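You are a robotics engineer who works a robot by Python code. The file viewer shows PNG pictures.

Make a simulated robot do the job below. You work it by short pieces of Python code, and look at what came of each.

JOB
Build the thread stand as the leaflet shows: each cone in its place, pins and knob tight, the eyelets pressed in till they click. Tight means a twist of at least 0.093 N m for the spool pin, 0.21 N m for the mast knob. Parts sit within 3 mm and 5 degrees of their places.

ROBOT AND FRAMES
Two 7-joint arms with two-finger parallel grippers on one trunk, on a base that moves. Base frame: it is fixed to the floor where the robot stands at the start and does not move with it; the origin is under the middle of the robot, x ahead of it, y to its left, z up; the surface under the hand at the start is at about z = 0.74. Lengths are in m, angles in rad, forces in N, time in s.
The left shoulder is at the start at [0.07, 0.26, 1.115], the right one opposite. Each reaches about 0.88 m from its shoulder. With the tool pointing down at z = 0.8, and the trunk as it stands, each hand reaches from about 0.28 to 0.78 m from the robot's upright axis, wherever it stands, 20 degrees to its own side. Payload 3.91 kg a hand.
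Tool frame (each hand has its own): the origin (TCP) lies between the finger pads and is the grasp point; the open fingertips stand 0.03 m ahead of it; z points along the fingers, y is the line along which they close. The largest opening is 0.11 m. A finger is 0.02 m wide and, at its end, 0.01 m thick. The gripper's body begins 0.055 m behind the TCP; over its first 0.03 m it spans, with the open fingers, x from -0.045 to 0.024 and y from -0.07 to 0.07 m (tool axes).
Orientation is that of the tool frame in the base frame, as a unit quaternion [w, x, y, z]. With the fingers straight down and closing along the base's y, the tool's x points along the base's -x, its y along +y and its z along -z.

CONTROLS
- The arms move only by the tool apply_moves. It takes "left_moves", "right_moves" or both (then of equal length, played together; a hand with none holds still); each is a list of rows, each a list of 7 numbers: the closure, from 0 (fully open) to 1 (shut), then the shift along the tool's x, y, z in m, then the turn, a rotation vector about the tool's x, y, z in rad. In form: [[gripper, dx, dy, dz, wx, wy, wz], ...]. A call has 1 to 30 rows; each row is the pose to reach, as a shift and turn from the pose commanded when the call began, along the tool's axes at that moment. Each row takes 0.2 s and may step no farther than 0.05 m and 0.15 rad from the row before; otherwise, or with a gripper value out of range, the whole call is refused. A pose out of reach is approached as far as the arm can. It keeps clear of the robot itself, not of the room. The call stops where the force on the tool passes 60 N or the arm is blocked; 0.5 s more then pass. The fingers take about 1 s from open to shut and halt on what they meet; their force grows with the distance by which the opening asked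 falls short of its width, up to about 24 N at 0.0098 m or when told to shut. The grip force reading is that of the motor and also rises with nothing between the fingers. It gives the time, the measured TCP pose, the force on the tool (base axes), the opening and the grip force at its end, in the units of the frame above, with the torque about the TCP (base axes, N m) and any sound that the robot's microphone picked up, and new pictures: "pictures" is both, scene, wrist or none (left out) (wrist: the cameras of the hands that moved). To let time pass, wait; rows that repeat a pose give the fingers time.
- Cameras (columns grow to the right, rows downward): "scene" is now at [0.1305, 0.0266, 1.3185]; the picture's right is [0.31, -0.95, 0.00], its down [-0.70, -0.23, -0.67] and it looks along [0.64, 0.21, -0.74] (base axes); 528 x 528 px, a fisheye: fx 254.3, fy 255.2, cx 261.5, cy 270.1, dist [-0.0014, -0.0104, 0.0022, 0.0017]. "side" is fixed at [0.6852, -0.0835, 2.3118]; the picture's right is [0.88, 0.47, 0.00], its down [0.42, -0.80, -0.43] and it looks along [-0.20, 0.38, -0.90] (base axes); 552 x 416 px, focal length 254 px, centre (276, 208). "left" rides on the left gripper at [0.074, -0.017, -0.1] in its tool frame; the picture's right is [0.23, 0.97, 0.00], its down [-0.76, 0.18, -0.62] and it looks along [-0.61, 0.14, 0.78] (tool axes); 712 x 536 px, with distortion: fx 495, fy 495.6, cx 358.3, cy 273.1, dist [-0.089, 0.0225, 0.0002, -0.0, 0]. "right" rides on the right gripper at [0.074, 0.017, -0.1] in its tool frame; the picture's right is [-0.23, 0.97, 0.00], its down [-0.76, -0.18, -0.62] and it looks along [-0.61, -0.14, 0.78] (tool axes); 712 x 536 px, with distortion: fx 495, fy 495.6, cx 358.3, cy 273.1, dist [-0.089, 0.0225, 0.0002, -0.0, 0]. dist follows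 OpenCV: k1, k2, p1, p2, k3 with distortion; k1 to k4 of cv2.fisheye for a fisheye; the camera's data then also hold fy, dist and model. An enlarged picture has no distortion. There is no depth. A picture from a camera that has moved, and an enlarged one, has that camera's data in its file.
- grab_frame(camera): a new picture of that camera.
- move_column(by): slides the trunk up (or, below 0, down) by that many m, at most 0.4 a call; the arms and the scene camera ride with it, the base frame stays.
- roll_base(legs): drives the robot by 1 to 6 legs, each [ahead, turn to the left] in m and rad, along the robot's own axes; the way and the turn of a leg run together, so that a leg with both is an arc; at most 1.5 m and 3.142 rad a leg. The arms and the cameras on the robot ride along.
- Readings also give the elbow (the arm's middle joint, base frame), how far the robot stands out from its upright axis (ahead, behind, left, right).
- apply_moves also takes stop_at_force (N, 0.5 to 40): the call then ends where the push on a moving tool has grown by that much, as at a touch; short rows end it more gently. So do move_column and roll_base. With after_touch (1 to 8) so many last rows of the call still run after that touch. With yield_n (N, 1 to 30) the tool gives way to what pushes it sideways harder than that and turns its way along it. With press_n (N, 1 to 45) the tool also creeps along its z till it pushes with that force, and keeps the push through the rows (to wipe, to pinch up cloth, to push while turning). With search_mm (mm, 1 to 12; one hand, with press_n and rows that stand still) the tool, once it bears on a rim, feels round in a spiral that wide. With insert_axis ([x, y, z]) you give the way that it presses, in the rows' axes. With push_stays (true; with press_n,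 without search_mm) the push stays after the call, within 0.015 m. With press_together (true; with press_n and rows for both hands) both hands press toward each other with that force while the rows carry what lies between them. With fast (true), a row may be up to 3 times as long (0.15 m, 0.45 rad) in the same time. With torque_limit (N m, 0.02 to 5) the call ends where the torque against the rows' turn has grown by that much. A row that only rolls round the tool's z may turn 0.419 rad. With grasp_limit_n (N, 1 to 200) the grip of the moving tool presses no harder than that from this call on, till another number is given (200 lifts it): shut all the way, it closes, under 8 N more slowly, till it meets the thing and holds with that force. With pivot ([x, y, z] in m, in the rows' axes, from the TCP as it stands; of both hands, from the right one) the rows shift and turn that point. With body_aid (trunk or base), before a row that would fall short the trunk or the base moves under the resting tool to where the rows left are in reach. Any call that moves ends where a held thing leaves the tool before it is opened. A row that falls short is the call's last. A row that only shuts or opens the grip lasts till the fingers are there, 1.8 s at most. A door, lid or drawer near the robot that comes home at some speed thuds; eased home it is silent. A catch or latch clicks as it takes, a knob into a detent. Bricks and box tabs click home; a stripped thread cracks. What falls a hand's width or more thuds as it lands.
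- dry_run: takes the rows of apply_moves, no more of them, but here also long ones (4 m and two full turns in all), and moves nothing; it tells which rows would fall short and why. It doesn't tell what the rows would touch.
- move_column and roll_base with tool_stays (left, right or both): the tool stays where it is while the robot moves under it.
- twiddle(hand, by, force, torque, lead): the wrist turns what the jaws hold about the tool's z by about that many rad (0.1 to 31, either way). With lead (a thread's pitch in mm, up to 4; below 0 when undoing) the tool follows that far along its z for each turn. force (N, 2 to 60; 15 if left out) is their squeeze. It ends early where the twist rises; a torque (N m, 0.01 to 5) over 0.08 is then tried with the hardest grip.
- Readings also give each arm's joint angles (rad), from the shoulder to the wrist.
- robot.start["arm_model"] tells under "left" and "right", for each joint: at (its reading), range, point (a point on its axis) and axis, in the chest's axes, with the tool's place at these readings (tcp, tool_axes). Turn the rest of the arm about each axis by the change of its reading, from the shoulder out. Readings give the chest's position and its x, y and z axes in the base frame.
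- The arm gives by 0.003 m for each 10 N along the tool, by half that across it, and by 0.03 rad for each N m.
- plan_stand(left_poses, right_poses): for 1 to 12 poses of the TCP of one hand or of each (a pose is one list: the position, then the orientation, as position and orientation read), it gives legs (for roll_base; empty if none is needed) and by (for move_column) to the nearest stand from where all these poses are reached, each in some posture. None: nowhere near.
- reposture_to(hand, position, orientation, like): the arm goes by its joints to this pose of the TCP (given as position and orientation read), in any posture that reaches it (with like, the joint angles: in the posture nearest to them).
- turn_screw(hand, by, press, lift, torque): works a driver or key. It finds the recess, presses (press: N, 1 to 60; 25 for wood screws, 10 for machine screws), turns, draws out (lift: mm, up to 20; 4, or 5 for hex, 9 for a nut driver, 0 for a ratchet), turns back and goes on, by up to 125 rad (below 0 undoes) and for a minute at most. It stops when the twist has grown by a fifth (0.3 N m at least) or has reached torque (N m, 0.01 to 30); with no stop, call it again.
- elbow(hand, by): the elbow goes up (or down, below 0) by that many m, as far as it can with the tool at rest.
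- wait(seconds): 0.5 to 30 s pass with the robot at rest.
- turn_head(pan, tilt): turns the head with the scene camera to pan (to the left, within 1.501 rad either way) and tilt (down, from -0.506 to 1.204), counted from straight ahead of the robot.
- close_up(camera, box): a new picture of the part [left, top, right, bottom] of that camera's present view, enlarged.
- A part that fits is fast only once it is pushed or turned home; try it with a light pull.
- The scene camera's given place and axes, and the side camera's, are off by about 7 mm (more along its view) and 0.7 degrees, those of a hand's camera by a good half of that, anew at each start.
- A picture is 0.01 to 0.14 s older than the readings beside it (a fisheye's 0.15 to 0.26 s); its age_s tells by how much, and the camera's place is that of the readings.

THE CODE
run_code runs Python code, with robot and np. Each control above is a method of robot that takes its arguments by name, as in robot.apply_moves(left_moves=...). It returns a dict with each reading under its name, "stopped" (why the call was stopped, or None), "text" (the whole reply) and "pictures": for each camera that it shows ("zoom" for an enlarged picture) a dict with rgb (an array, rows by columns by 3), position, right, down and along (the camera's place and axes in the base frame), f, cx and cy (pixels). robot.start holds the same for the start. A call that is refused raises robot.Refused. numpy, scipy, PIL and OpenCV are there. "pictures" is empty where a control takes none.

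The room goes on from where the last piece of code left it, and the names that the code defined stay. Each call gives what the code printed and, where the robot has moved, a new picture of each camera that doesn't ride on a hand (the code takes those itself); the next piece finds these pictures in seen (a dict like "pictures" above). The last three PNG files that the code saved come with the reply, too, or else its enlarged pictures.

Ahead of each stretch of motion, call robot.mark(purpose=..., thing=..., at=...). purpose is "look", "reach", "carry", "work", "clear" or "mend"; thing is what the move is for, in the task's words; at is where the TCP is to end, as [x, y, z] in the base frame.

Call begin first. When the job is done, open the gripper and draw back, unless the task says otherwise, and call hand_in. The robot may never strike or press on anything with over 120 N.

Request:
begin()

```text
The code runs in /workdir/runs/start0.
time: 0.0
left_position: [0.3674, 0.4367, 1.0075]
left_orientation: [0.0, -0.001, 1.0, 0.0]
left_wrist_force: [0.3, 0.5, 0.1]
left_moment: [0.02, 0.01, 0.0]
left_gripper_width: 0.11
left_grip_force: 0.1
left_joint angles: [-0.276, 2.218, 0.353, 2.251, -1.157, 0.475, 2.56]
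left_elbow: [0.1629, 0.5568, 1.3344]
right_position: [0.4558, 0.0258, 1.0482]
right_orientation: [0.0, 0.0, 1.0, 0.0]
right_wrist_force: [0.2, -0.8, 0.6]
right_moment: [0.0, 0.01, 0.02]
right_gripper_width: 0.1102
right_grip_force: 0.0
right_joint angles: [2.225, -0.056, -1.801, 1.621, -1.26, 0.639, -3.011]
right_elbow: [0.3743, -0.2103, 1.337]
trunk travel left (down, up): [-0.625, 0.315]
robot x, y, heading: [-0.002, -0.002, 0.001]
stands out: [0.503, 0.284, 0.639, 0.323]
chest position: [-0.0001, -0.0002, 1.1141]
chest axes: [[1.0, 0.0, -0.0001], [0.0, 1.0, -0.0002], [0.0001, 0.0002, 1.0]]
head pan, tilt: [0.318, 0.834]
at 0 s; pictures: scene, side
```

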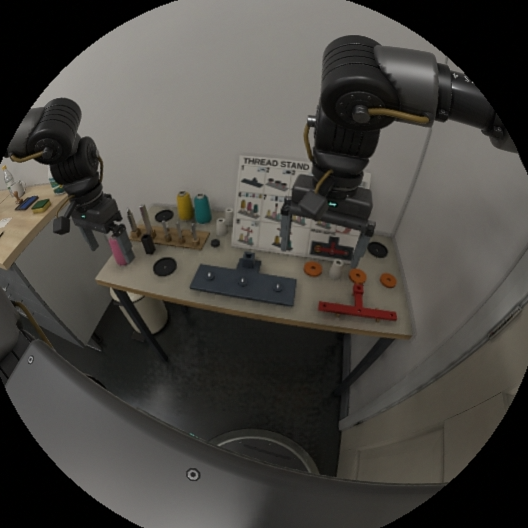

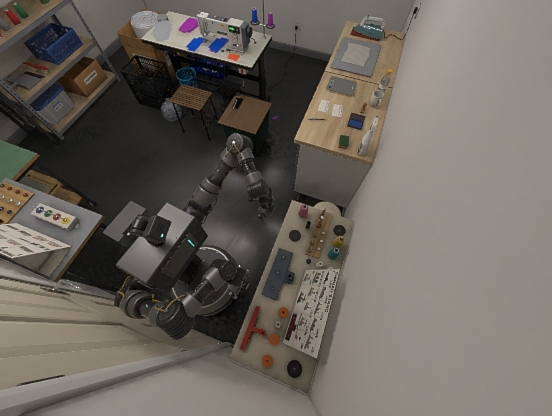

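```python
print(robot.start.keys())
for k,v in robot.start['pictures'].items():
    print(k,{a:(b if a!='rgb' else b.shape) for a,b in v.items()})
from PIL import Image
def save(p,name):
    Image.fromarray(p['rgb']).save(name)
r=robot.close_up(camera='scene',box=[225,145,385,275]); print(r['text']); save(r['pictures']['zoom'],'a.png')
r=robot.close_up(camera='side',box=[270,255,350,365]); save(r['pictures']['zoom'],'b.png')
r=robot.grab_frame(camera='right'); save(r['pictures']['right'],'c.png')
print(robot.start['arm_model'])
```

```text
dict_keys(['stopped', 'text', 'time', 'left_position', 'left_orientation', 'left_wrist_force', 'left_moment', 'left_gripper_width', 'left_grip_force', 'left_joint angles', 'left_elbow', 'right_position', 'right_orientation', 'right_wrist_force', 'right_moment', 'right_gripper_width', 'right_grip_force', 'right_joint angles', 'right_elbow', 'trunk travel left (down, up)', 'robot x, y, heading', 'stands out', 'chest position', 'chest axes', 'head pan, tilt', 'pictures', 'arm_model'])
scene {'position': array([0.1305, 0.0266, 1.3185]), 'right': array([ 3.118e-01, -9.502e-01,  2.000e-04]), 'down': array([-0.7036, -0.231 , -0.672 ]), 'along': array([ 0.6385,  0.2094, -0.7405]), 'f': 254.3, 'cx': 261.5, 'cy': 270.1, 'fy': 255.2, 'dist': array([-0.0014, -0.0104,  0.0022,  0.0017]), 'model': 'fisheye', 'age_s': 0.175, 'rgb': (528, 528, 3)}
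right {'position': array([0.3835, 0.0425, 1.1485]), 'right': array([ 2.285e-01,  9.736e-01, -4.000e-04]), 'down': array([ 0.7619, -0.1785,  0.6225]), 'along': array([ 0.606 , -0.1426, -0.7825]), 'f': 495.0, 'cx': 358.3, 'cy': 273.1, 'fy': 495.6, 'dist': array([-0.089 ,  0.0225,  0.0002, -0.    ,  0.    ]), 'model': 'radial', 'age_s': 0.108, 'rgb': (536, 712, 3)}
left {'position': array([0.2954, 0.4191, 1.1075]), 'right': array([-0.228 ,  0.9736, -0.001 ]), 'down': array([0.7607, 0.1788, 0.624 ]), 'along': array([ 0.6078,  0.1415, -0.7814]), 'f': 495.0, 'cx': 358.3, 'cy': 273.1, 'fy': 495.6, 'dist': array([-0.089 ,  0.0225,  0.0002, -0.    ,  0.    ]), 'model': 'radial', 'age_s': 0.117, 'rgb': (536, 712, 3)}
side {'position': array([ 0.6852, -0.0835,  2.3118]), 'right': array([0.8849, 0.4657, 0.    ]), 'down': array([ 0.4198, -0.7977, -0.4328]), 'along': array([-0.2016,  0.383 , -0.9015]), 'f': 253.7, 'cx': 276.0, 'cy': 208.0, 'age_s': 0.13, 'rgb': (416, 552, 3)}
2.80 times; it has an f, cx and cy of its own
{'left': {'at': [-0.27646, 2.21866, 0.35308, 2.25113, -1.15628, 0.47438, 2.5611], 'range': [[-1.15192, 2.96706], [-0.40143, 2.56563], [-2.56563, 2.56563], [0.03491, 2.51327], [-1.46608, 1.46608], [-2.00713, 2.00713], [-3.00197, 3.00197]], 'point': [[0.0698, 0.1875, 0.0001], [0.0698, 0.2599, 0.0001], [0.0885, 0.3504, 0.0661], [0.1625, 0.5551, 0.2202], [0.3379, 0.4162, 0.1513], [0.3675, 0.4357, 0.0823], [0.3675, 0.4357, 0.0273]], 'axis': [[0.0, -1.0, -0.0002], [0.9621, 0.0001, -0.2728], [-0.1647, -0.7972, -0.5808], [0.1286, 0.5665, -0.814], [-0.7432, -0.4884, -0.4573], [-0.5492, 0.8357, 0.0001], [-0.0004, -0.0004, 1.0]], 'slides': [False, False, False, False, False, False, False], 'tcp': [0.3676, 0.4357, -0.1077], 'tool_axes': [[-1.0, -0.0009, -0.0004], [-0.0009, 1.0, 0.0004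], [0.0004, 0.0004, -1.0]]}, 'right': {'at': [2.22564, -0.05655, -1.80083, 1.62124, -1.26083, 0.63914, -3.00999], 'range': [[-1.15192, 2.96706], [-0.40143, 2.56563], [-2.56563, 2.56563], [0.03491, 2.51327], [-1.46608, 1.46608], [-2.00713, 2.00713], [-3.00197, 3.00197]], 'point': [[0.0698, -0.188, 0.0], [0.0698, -0.2604, 0.0], [0.1597, -0.254, 0.0691], [0.3724, -0.2089, 0.2235], [0.4099, 0.019, 0.1853], [0.4558, 0.0251, 0.123], [0.4558, 0.0251, 0.068]], 'axis': [[0.0, -1.0, -0.0002], [0.6091, 0.0002, -0.7931], [0.7918, 0.0563, 0.6082], [-0.6033, 0.2275, 0.7644], [0.7956, 0.1053, 0.5966], [-0.1314, 0.9913, 0.0002], [0.0001, 0.0003, -1.0]], 'slides': [False, False, False, False, False, False, False], 'tcp': [0.4558, 0.0251, -0.067], 'tool_axes': [[-1.0, -0.0001, -0.0001], [-0.0001, 1.0, 0.0003], [0.0001, 0.0003, -1.0]]}}
at 0 s; pictures: a.png, b.png, c.png
```

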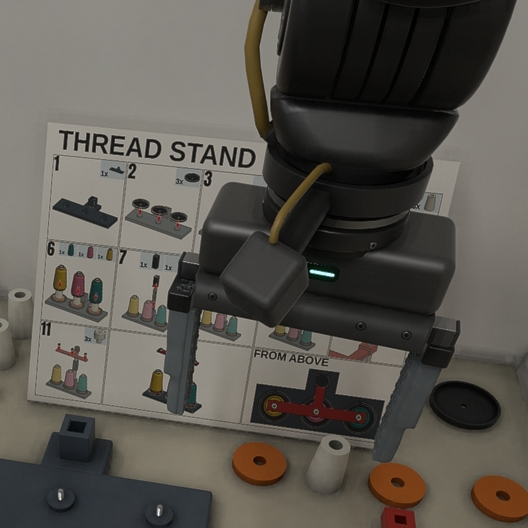

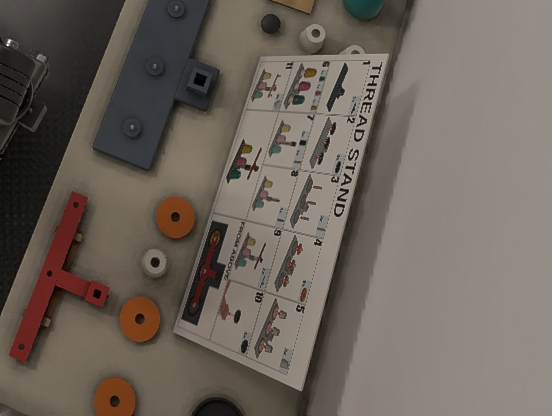

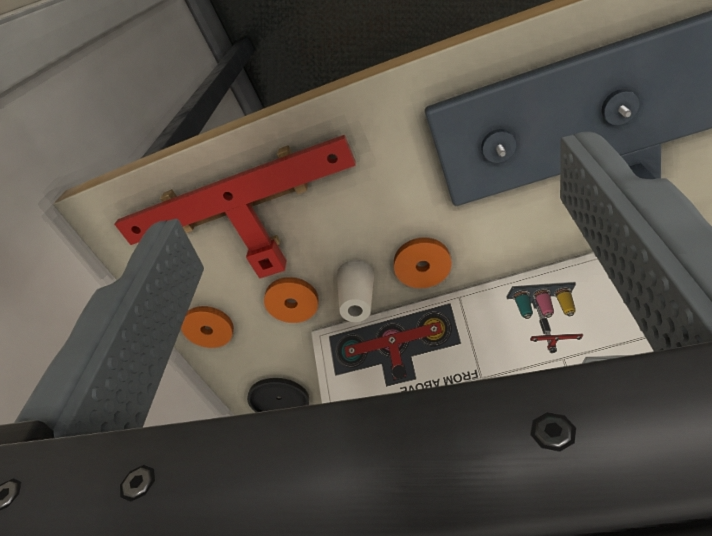

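```python
import cv2
r=robot.close_up(camera='side',box=[280,262,345,364]); print(r['text']); p=r['pictures']['zoom']
print({a:(b if a!='rgb' else b.shape) for a,b in p.items()})
im=p['rgb']
im=cv2.rotate(im,cv2.ROTATE_90_COUNTERCLOCKWISE)
im=cv2.resize(im,None,fx=2.5,fy=2.5,interpolation=cv2.INTER_CUBIC)
Image.fromarray(im).save('a.png')
r=robot.close_up(camera='scene',box=[100,180,245,300]); save(r['pictures']['zoom'],'b.png')
r=robot.grab_frame(camera='left'); save(r['pictures']['left'],'c.png')
```

```text
4.08 times; it has an f, cx and cy of its own
{'position': array([ 0.6852, -0.0835,  2.3118]), 'right': array([0.8849, 0.4657, 0.    ]), 'down': array([ 0.4198, -0.7977, -0.4328]), 'along': array([-0.2016,  0.383 , -0.9015]), 'f': 1034.7, 'cx': 127.1, 'cy': -220.2, 'age_s': 0.13, 'rgb': (416, 552, 3)}
at 0 s; pictures: a.png, b.png, c.png
```

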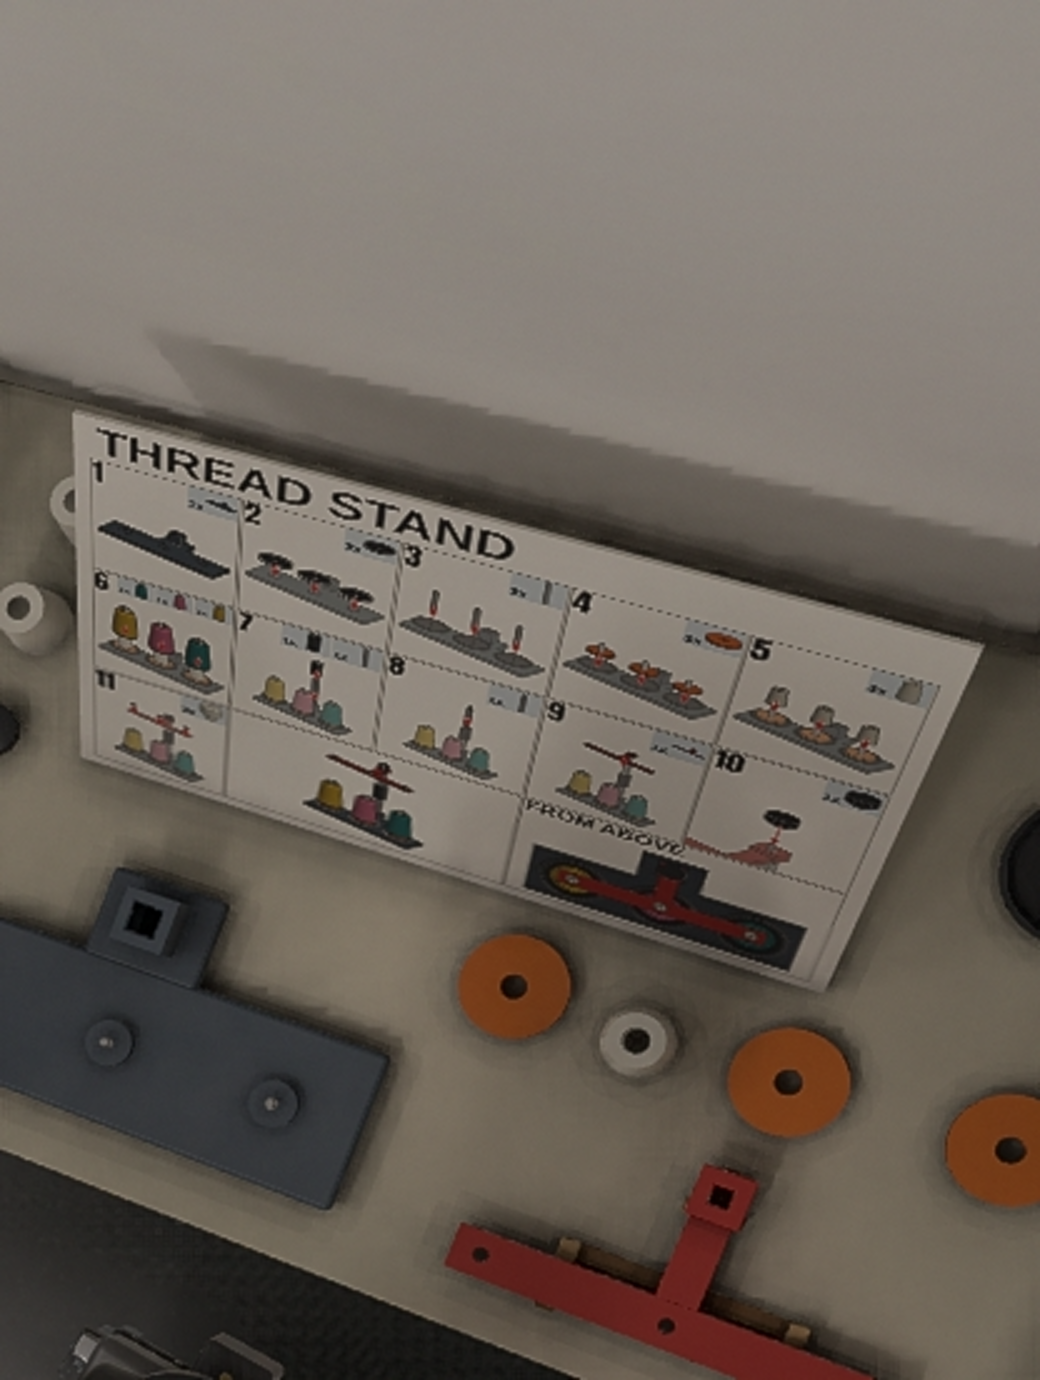

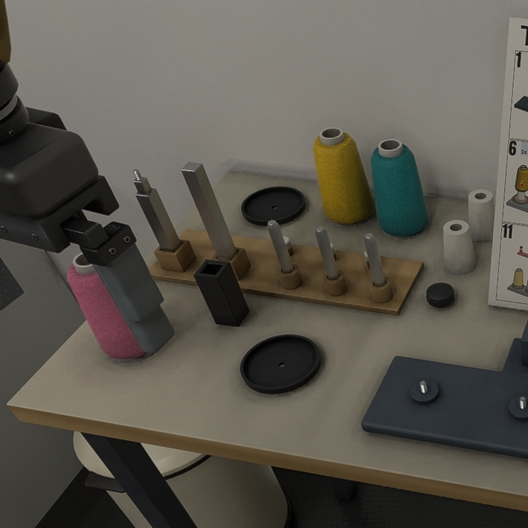

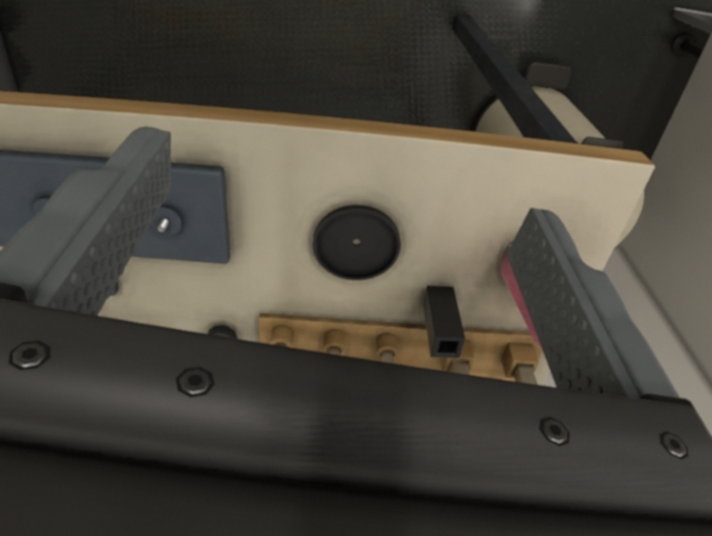

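```python
def zoom(cam,box):
    r=robot.close_up(camera=cam,box=list(box)); return r['pictures']['zoom']
def side_mosaic(x0,y0,nx,ny,w=92,h=69):
    rows=[]
    ps=[]
    for j in range(ny):
        row=[]
        for i in range(nx):
            p=zoom('side',[x0+i*w,y0+j*h,x0+(i+1)*w,y0+(j+1)*h]); ps.append(p); row.append(p['rgb'])
        rows.append(row)
    return rows,ps
rows,ps=side_mosaic(232,190,2,3)
for p in ps: print(p['f'],p['cx'],p['cy'],p['rgb'].shape)
```

```text
1522.2 264.0 109.0 (416, 552, 3)
1522.2 -288.0 109.0 (416, 552, 3)
1522.2 264.0 -305.0 (416, 552, 3)
1522.2 -288.0 -305.0 (416, 552, 3)
1522.2 264.0 -719.0 (416, 552, 3)
1522.2 -288.0 -719.0 (416, 552, 3)
at 0 s; pictures: 011_zoom.png, 012_zoom.png, 013_zoom.png
```

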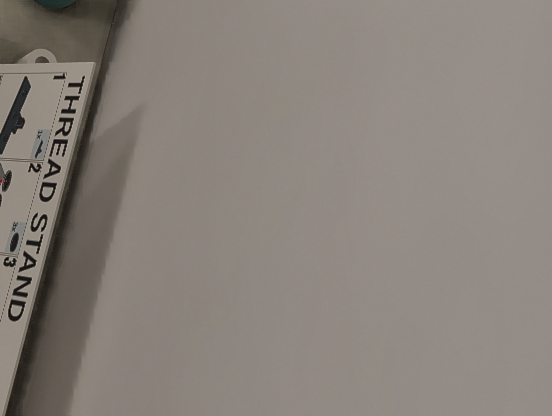

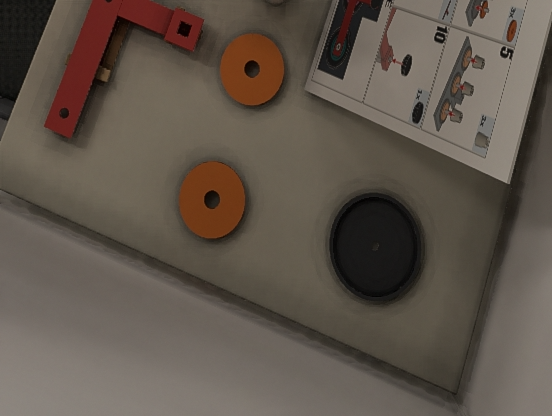

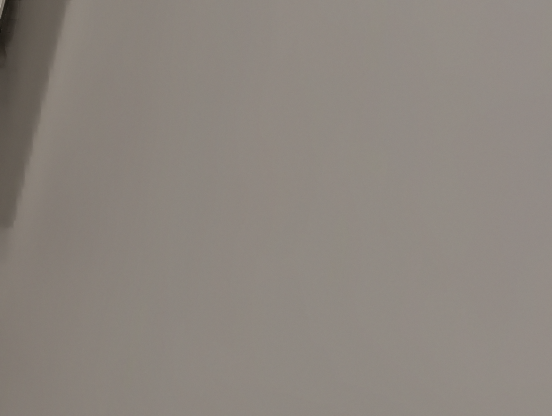

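```python
M=np.zeros((414*3+2,552*2,3),np.uint8)
for k,p in enumerate(ps):
    j,i=divmod(k,2)
    M[414*j:414*j+416,552*i:552*i+552]=p['rgb']
SIDE=dict(ps[0]); SIDE['rgb']=M
Image.fromarray(M[:,:760]).save('a.png')
# leaflet corners in M
src=np.float32([[552+94,414+62],[511,828+183],[305,828+90],[445,414+66]])
dst=np.float32([[0,0],[1500,0],[1500,1000],[0,1000]])
H=cv2.getPerspectiveTransform(src,dst)
L=cv2.warpPerspective(M,H,(1500,1000),flags=cv2.INTER_CUBIC)
Image.fromarray(np.clip(L*1.4,0,255).astype(np.uint8)).save('b.png')
```

```text
at 0 s; pictures: a.png, b.png
```

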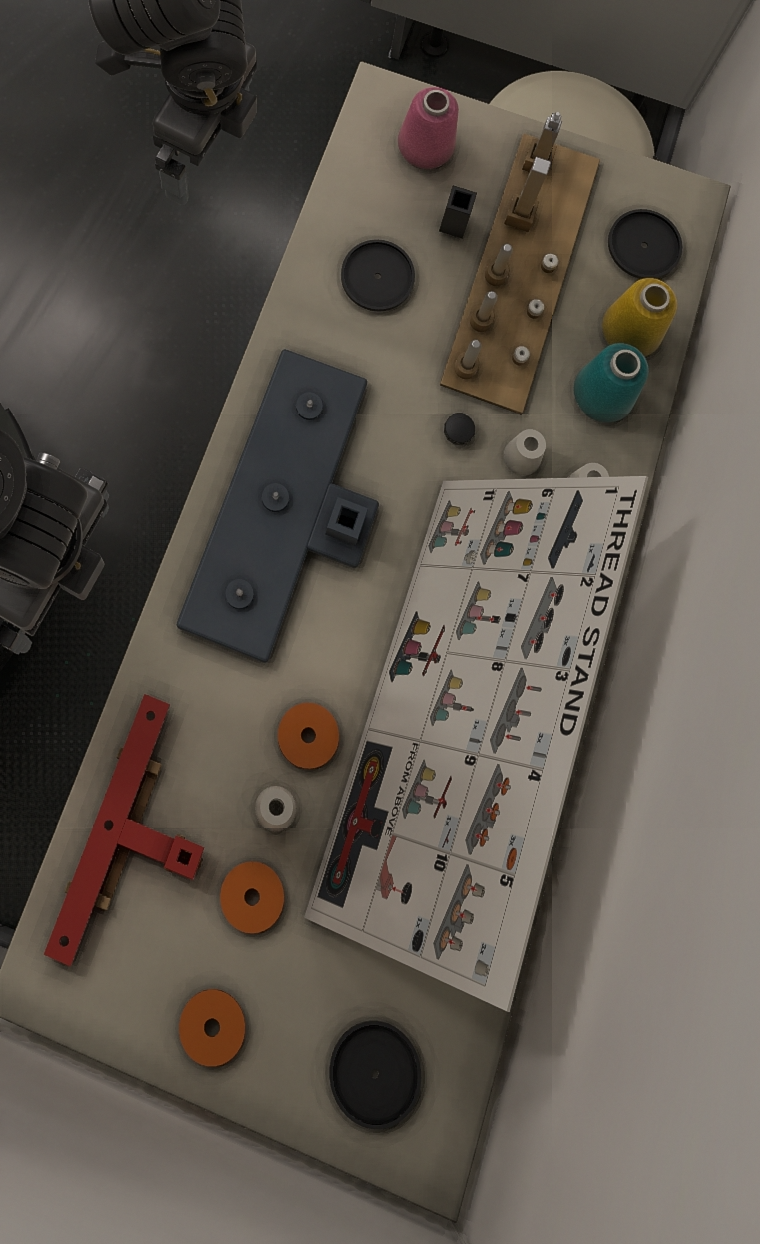

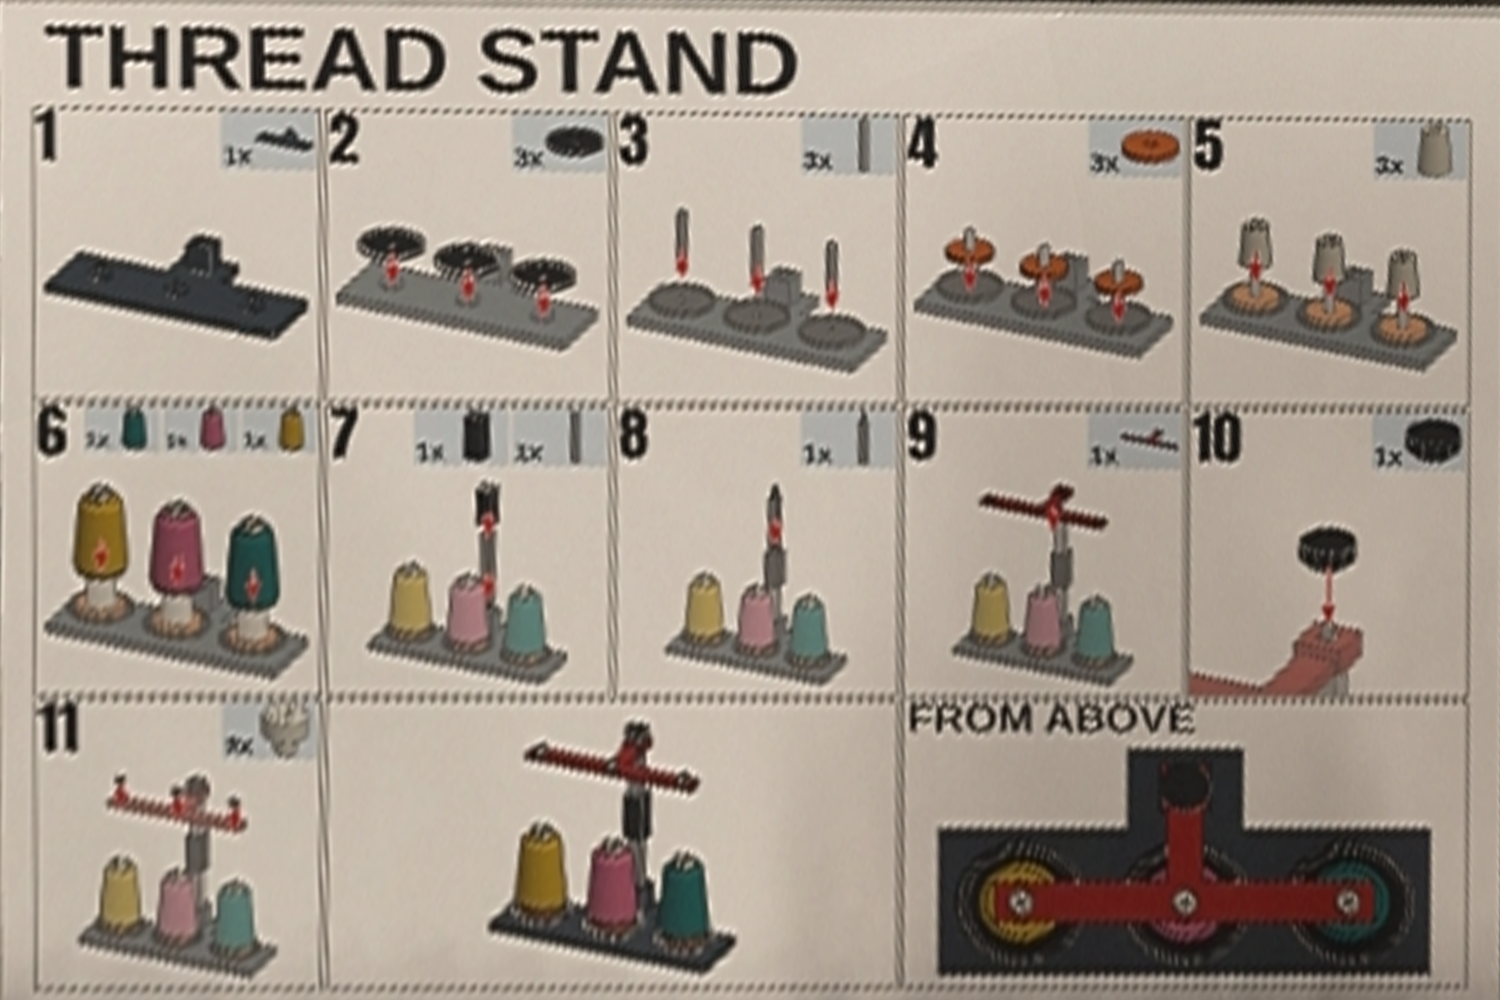

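```python
Z0={}
Z0['s1']=zoom('scene',[100,185,188,273]); 
Z0['s2']=zoom('scene',[160,180,248,268]); 
Z0['s3']=zoom('scene',[185,230,273,318]); 
Z0['s4']=zoom('scene',[250,235,338,323]); 
Z0['s5']=zoom('scene',[315,235,403,323]); 
for k,p in Z0.items(): print(k,{a:(b if a!='rgb' else b.shape) for a,b in p.items()})
def up(im,s=2,g=1.0): return np.clip(cv2.resize(im,None,fx=s,fy=s,interpolation=cv2.INTER_CUBIC)*g,0,255).astype(np.uint8)
Image.fromarray(up(Z0['s1']['rgb'],2,1.3)).save('a.png')
Image.fromarray(up(Z0['s2']['rgb'],2,1.3)).save('b.png')
Image.fromarray(up(Z0['s3']['rgb'],2,1.3)).save('c.png')
```

```text
s1 {'position': array([0.1305, 0.0266, 1.3185]), 'right': array([ 3.118e-01, -9.502e-01,  2.000e-04]), 'down': array([-0.7036, -0.231 , -0.672 ]), 'along': array([ 0.6385,  0.2094, -0.7405]), 'f': 1103.7, 'cx': 856.1, 'cy': 481.2, 'age_s': 0.175, 'rgb': (528, 528, 3)}
s2 {'position': array([0.1305, 0.0266, 1.3185]), 'right': array([ 3.118e-01, -9.502e-01,  2.000e-04]), 'down': array([-0.7036, -0.231 , -0.672 ]), 'along': array([ 0.6385,  0.2094, -0.7405]), 'f': 1356.6, 'cx': 599.8, 'cy': 534.8, 'age_s': 0.175, 'rgb': (528, 528, 3)}
s3 {'position': array([0.1305, 0.0266, 1.3185]), 'right': array([ 3.118e-01, -9.502e-01,  2.000e-04]), 'down': array([-0.7036, -0.231 , -0.672 ]), 'along': array([ 0.6385,  0.2094, -0.7405]), 'f': 1465.3, 'cx': 460.6, 'cy': 240.0, 'age_s': 0.175, 'rgb': (528, 528, 3)}
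s4 {'position': array([0.1305, 0.0266, 1.3185]), 'right': array([ 3.118e-01, -9.502e-01,  2.000e-04]), 'down': array([-0.7036, -0.231 , -0.672 ]), 'along': array([ 0.6385,  0.2094, -0.7405]), 'f': 1463.2, 'cx': 67.0, 'cy': 209.5, 'age_s': 0.175, 'rgb': (528, 528, 3)}
s5 {'position': array([0.1305, 0.0266, 1.3185]), 'right': array([ 3.118e-01, -9.502e-01,  2.000e-04]), 'down': array([-0.7036, -0.231 , -0.672 ]), 'along': array([ 0.6385,  0.2094, -0.7405]), 'f': 1255.2, 'cx': -268.1, 'cy': 213.0, 'age_s': 0.175, 'rgb': (528, 528, 3)}
at 0 s; pictures: a.png, b.png, c.png
```

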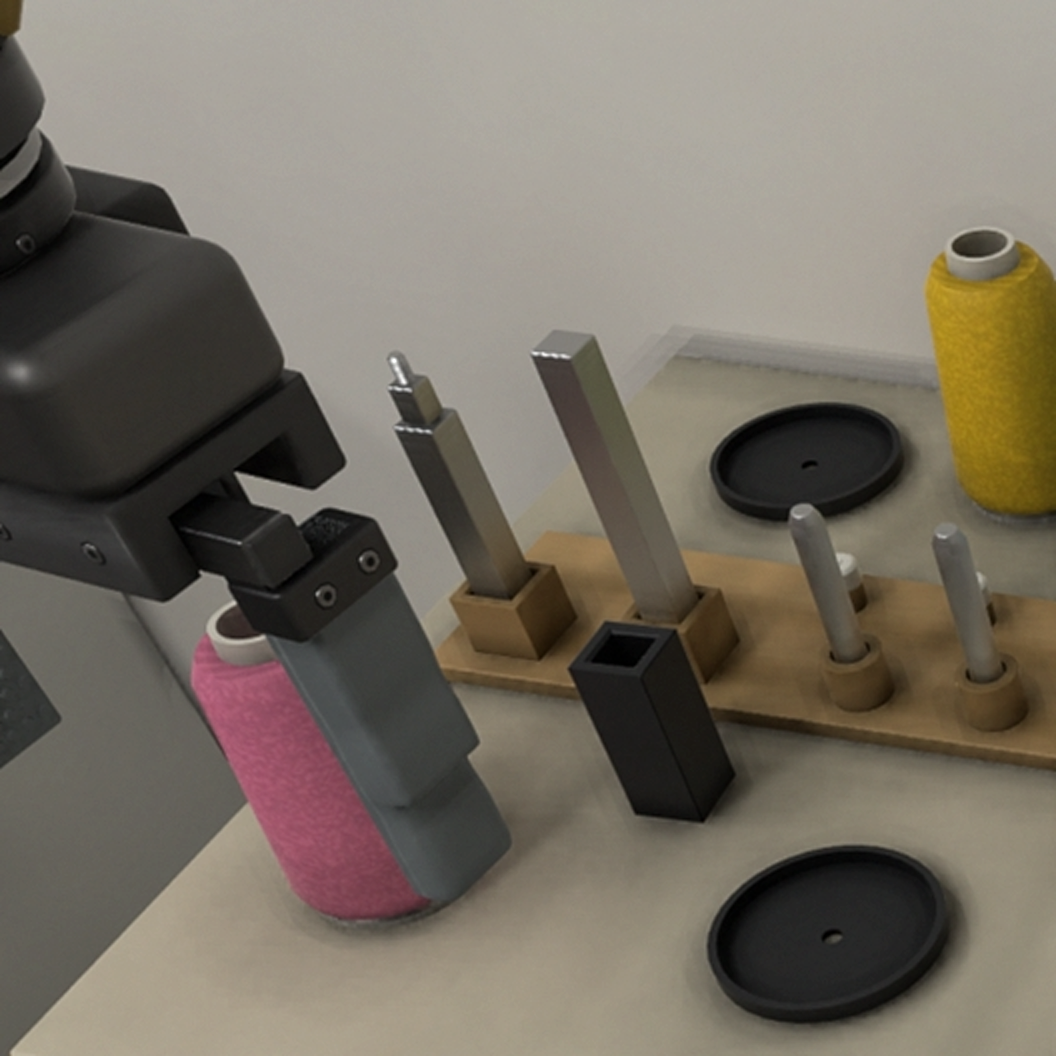

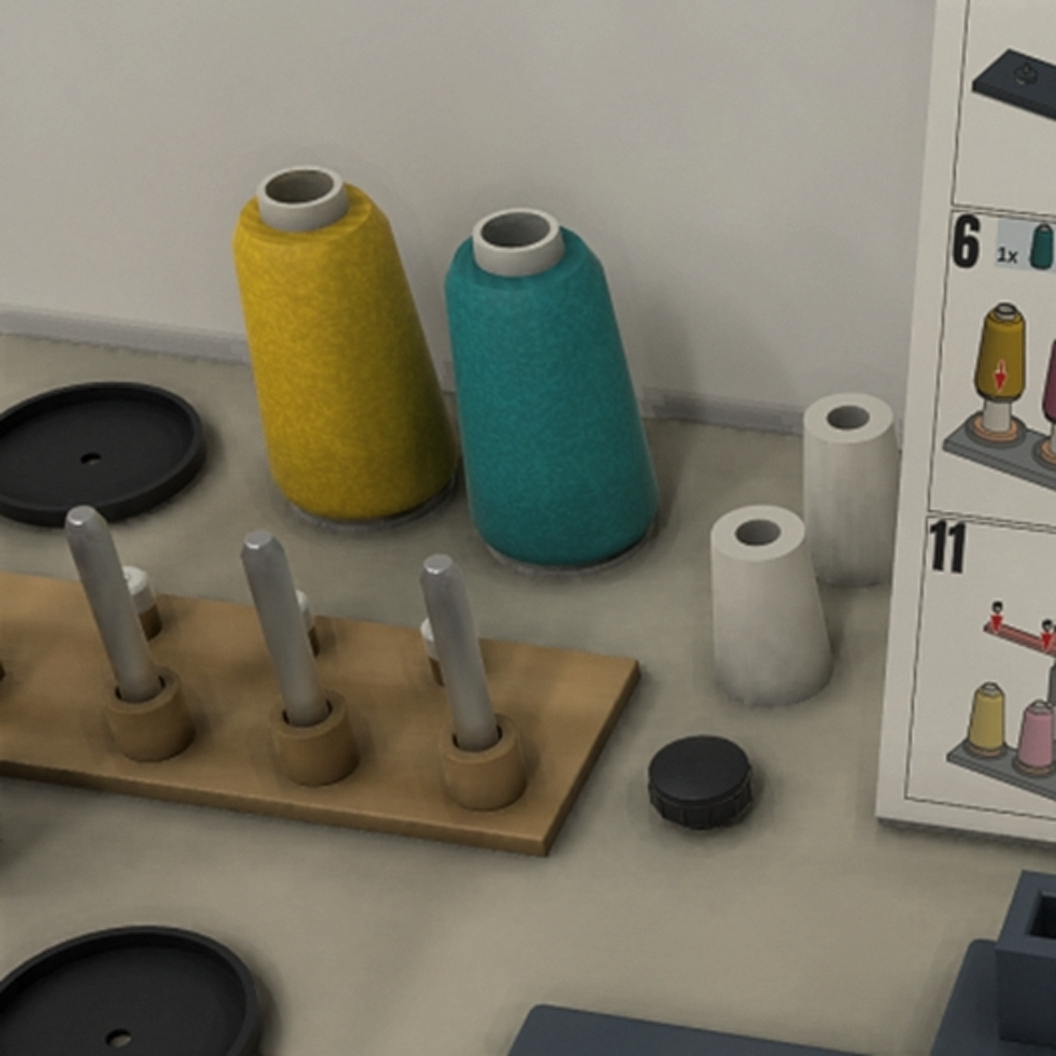

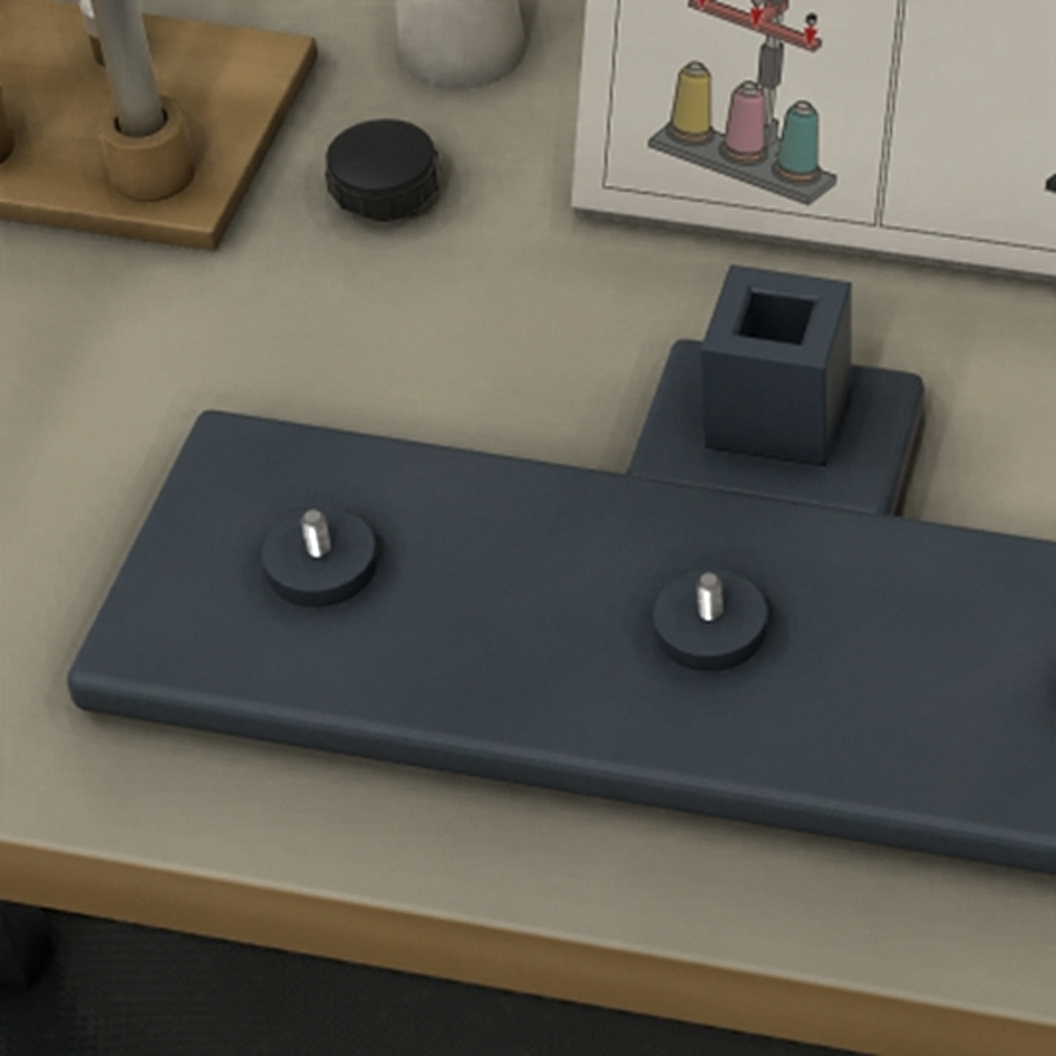

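```python
Image.fromarray(up(Z0['s4']['rgb'],2,1.3)).save('a.png')
Image.fromarray(up(Z0['s5']['rgb'],2,1.3)).save('b.png')
Image.fromarray(up(M[60:560,330:740],2.5,1.3)).save('c.png')
```

```text
at 0 s; pictures: a.png, b.png, c.png
```

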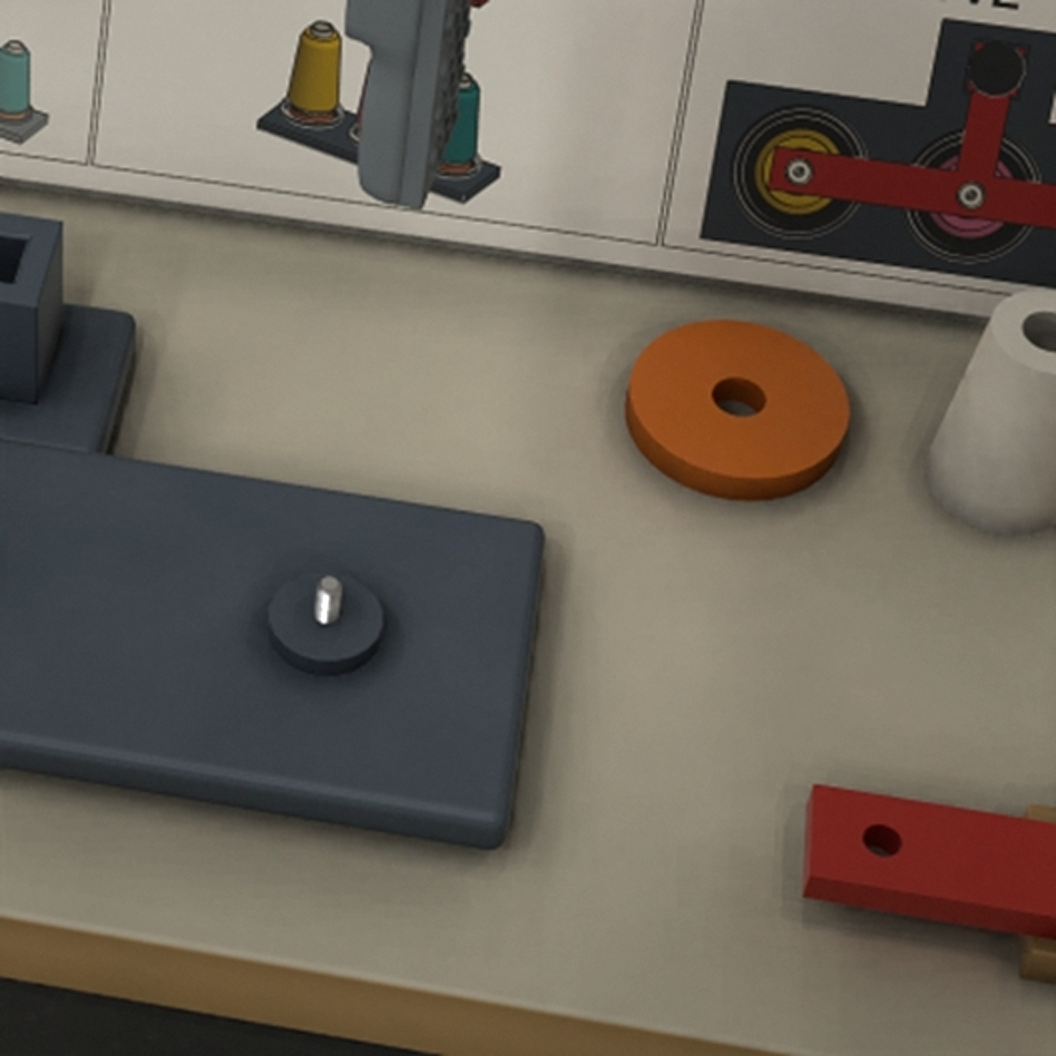

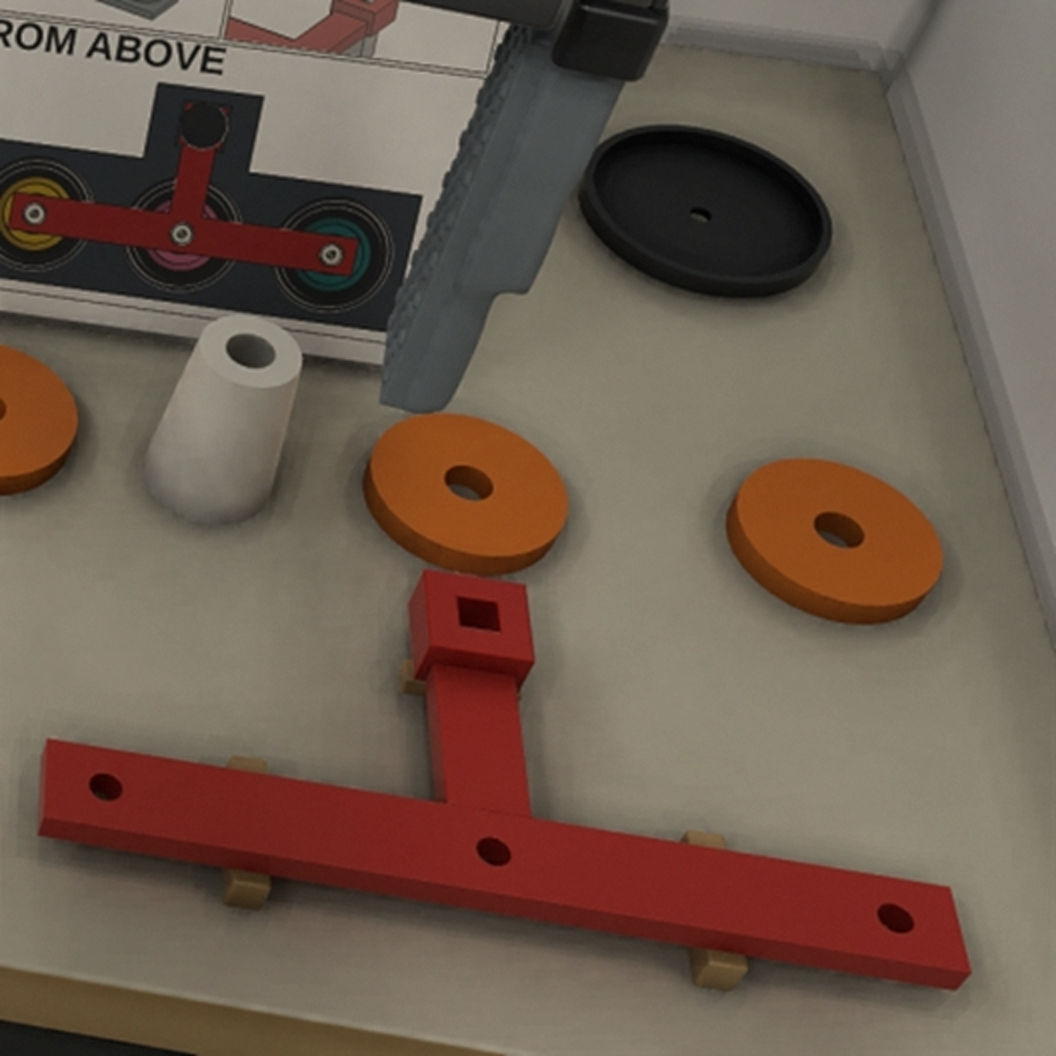

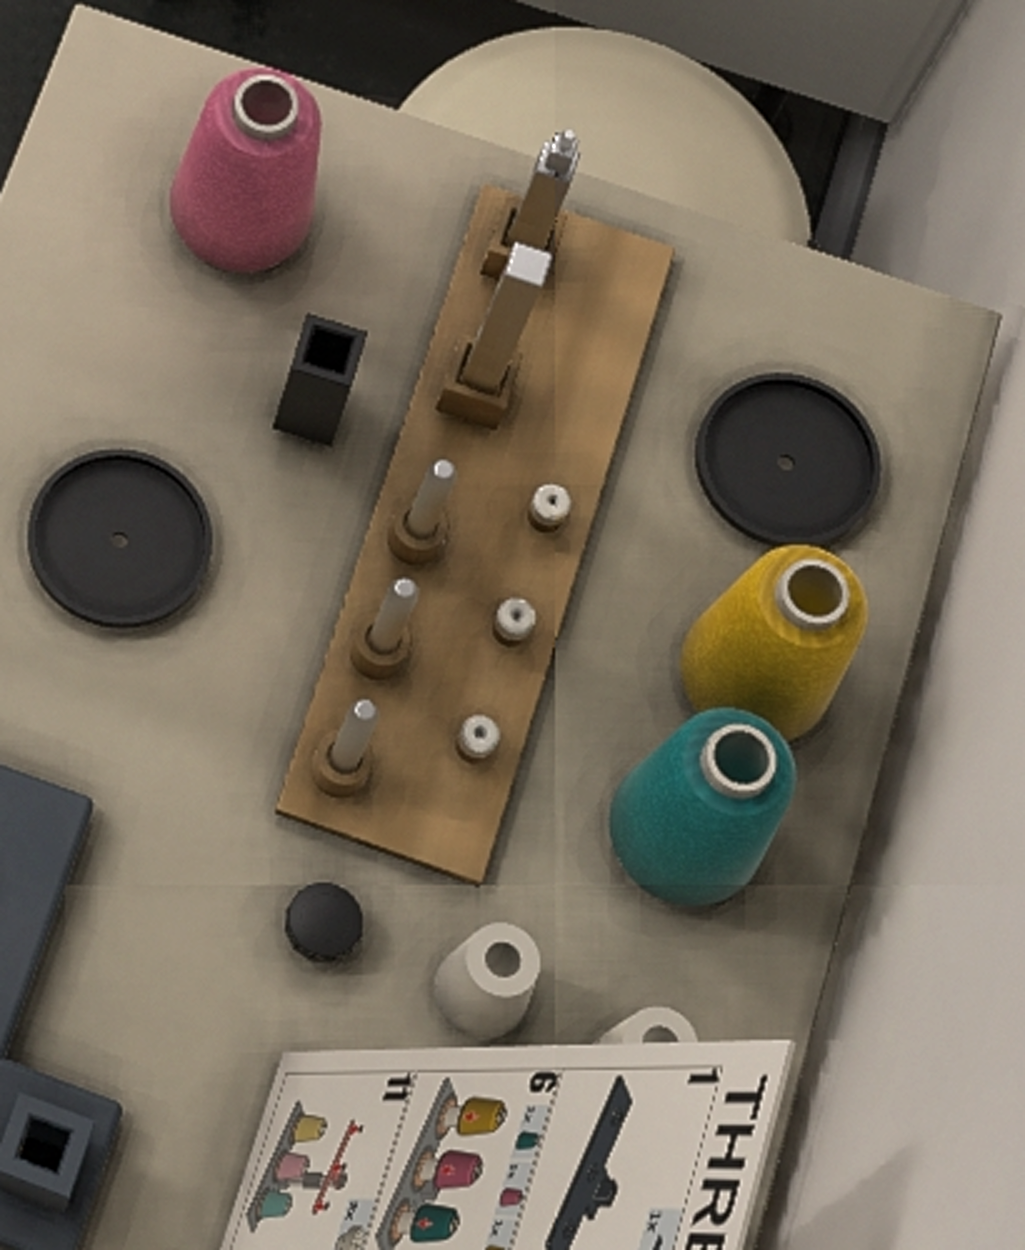

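```python
Z0['r1']=zoom('right',[100,110,400,360]); Z0['r2']=zoom('right',[400,20,700,245]); Z0['l1']=zoom('left',[130,150,560,400])
for k in ['r1','r2','l1']:
    p=Z0[k]; print(k,p['f'],p['cx'],p['cy'],p['rgb'].shape)
Image.fromarray(up(Z0['r1']['rgb'],2,1.2)).save('a.png')
Image.fromarray(up(Z0['r2']['rgb'],2,1.2)).save('b.png')
Image.fromarray(up(Z0['l1']['rgb'],2,1.2)).save('c.png')
```

```text
r1 1035.5 591.1 352.3 (539, 712, 3)
r2 1096.9 -92.6 598.1 (539, 712, 3)
l1 801.5 378.7 266.2 (539, 712, 3)
at 0 s; pictures: a.png, b.png, c.png
```

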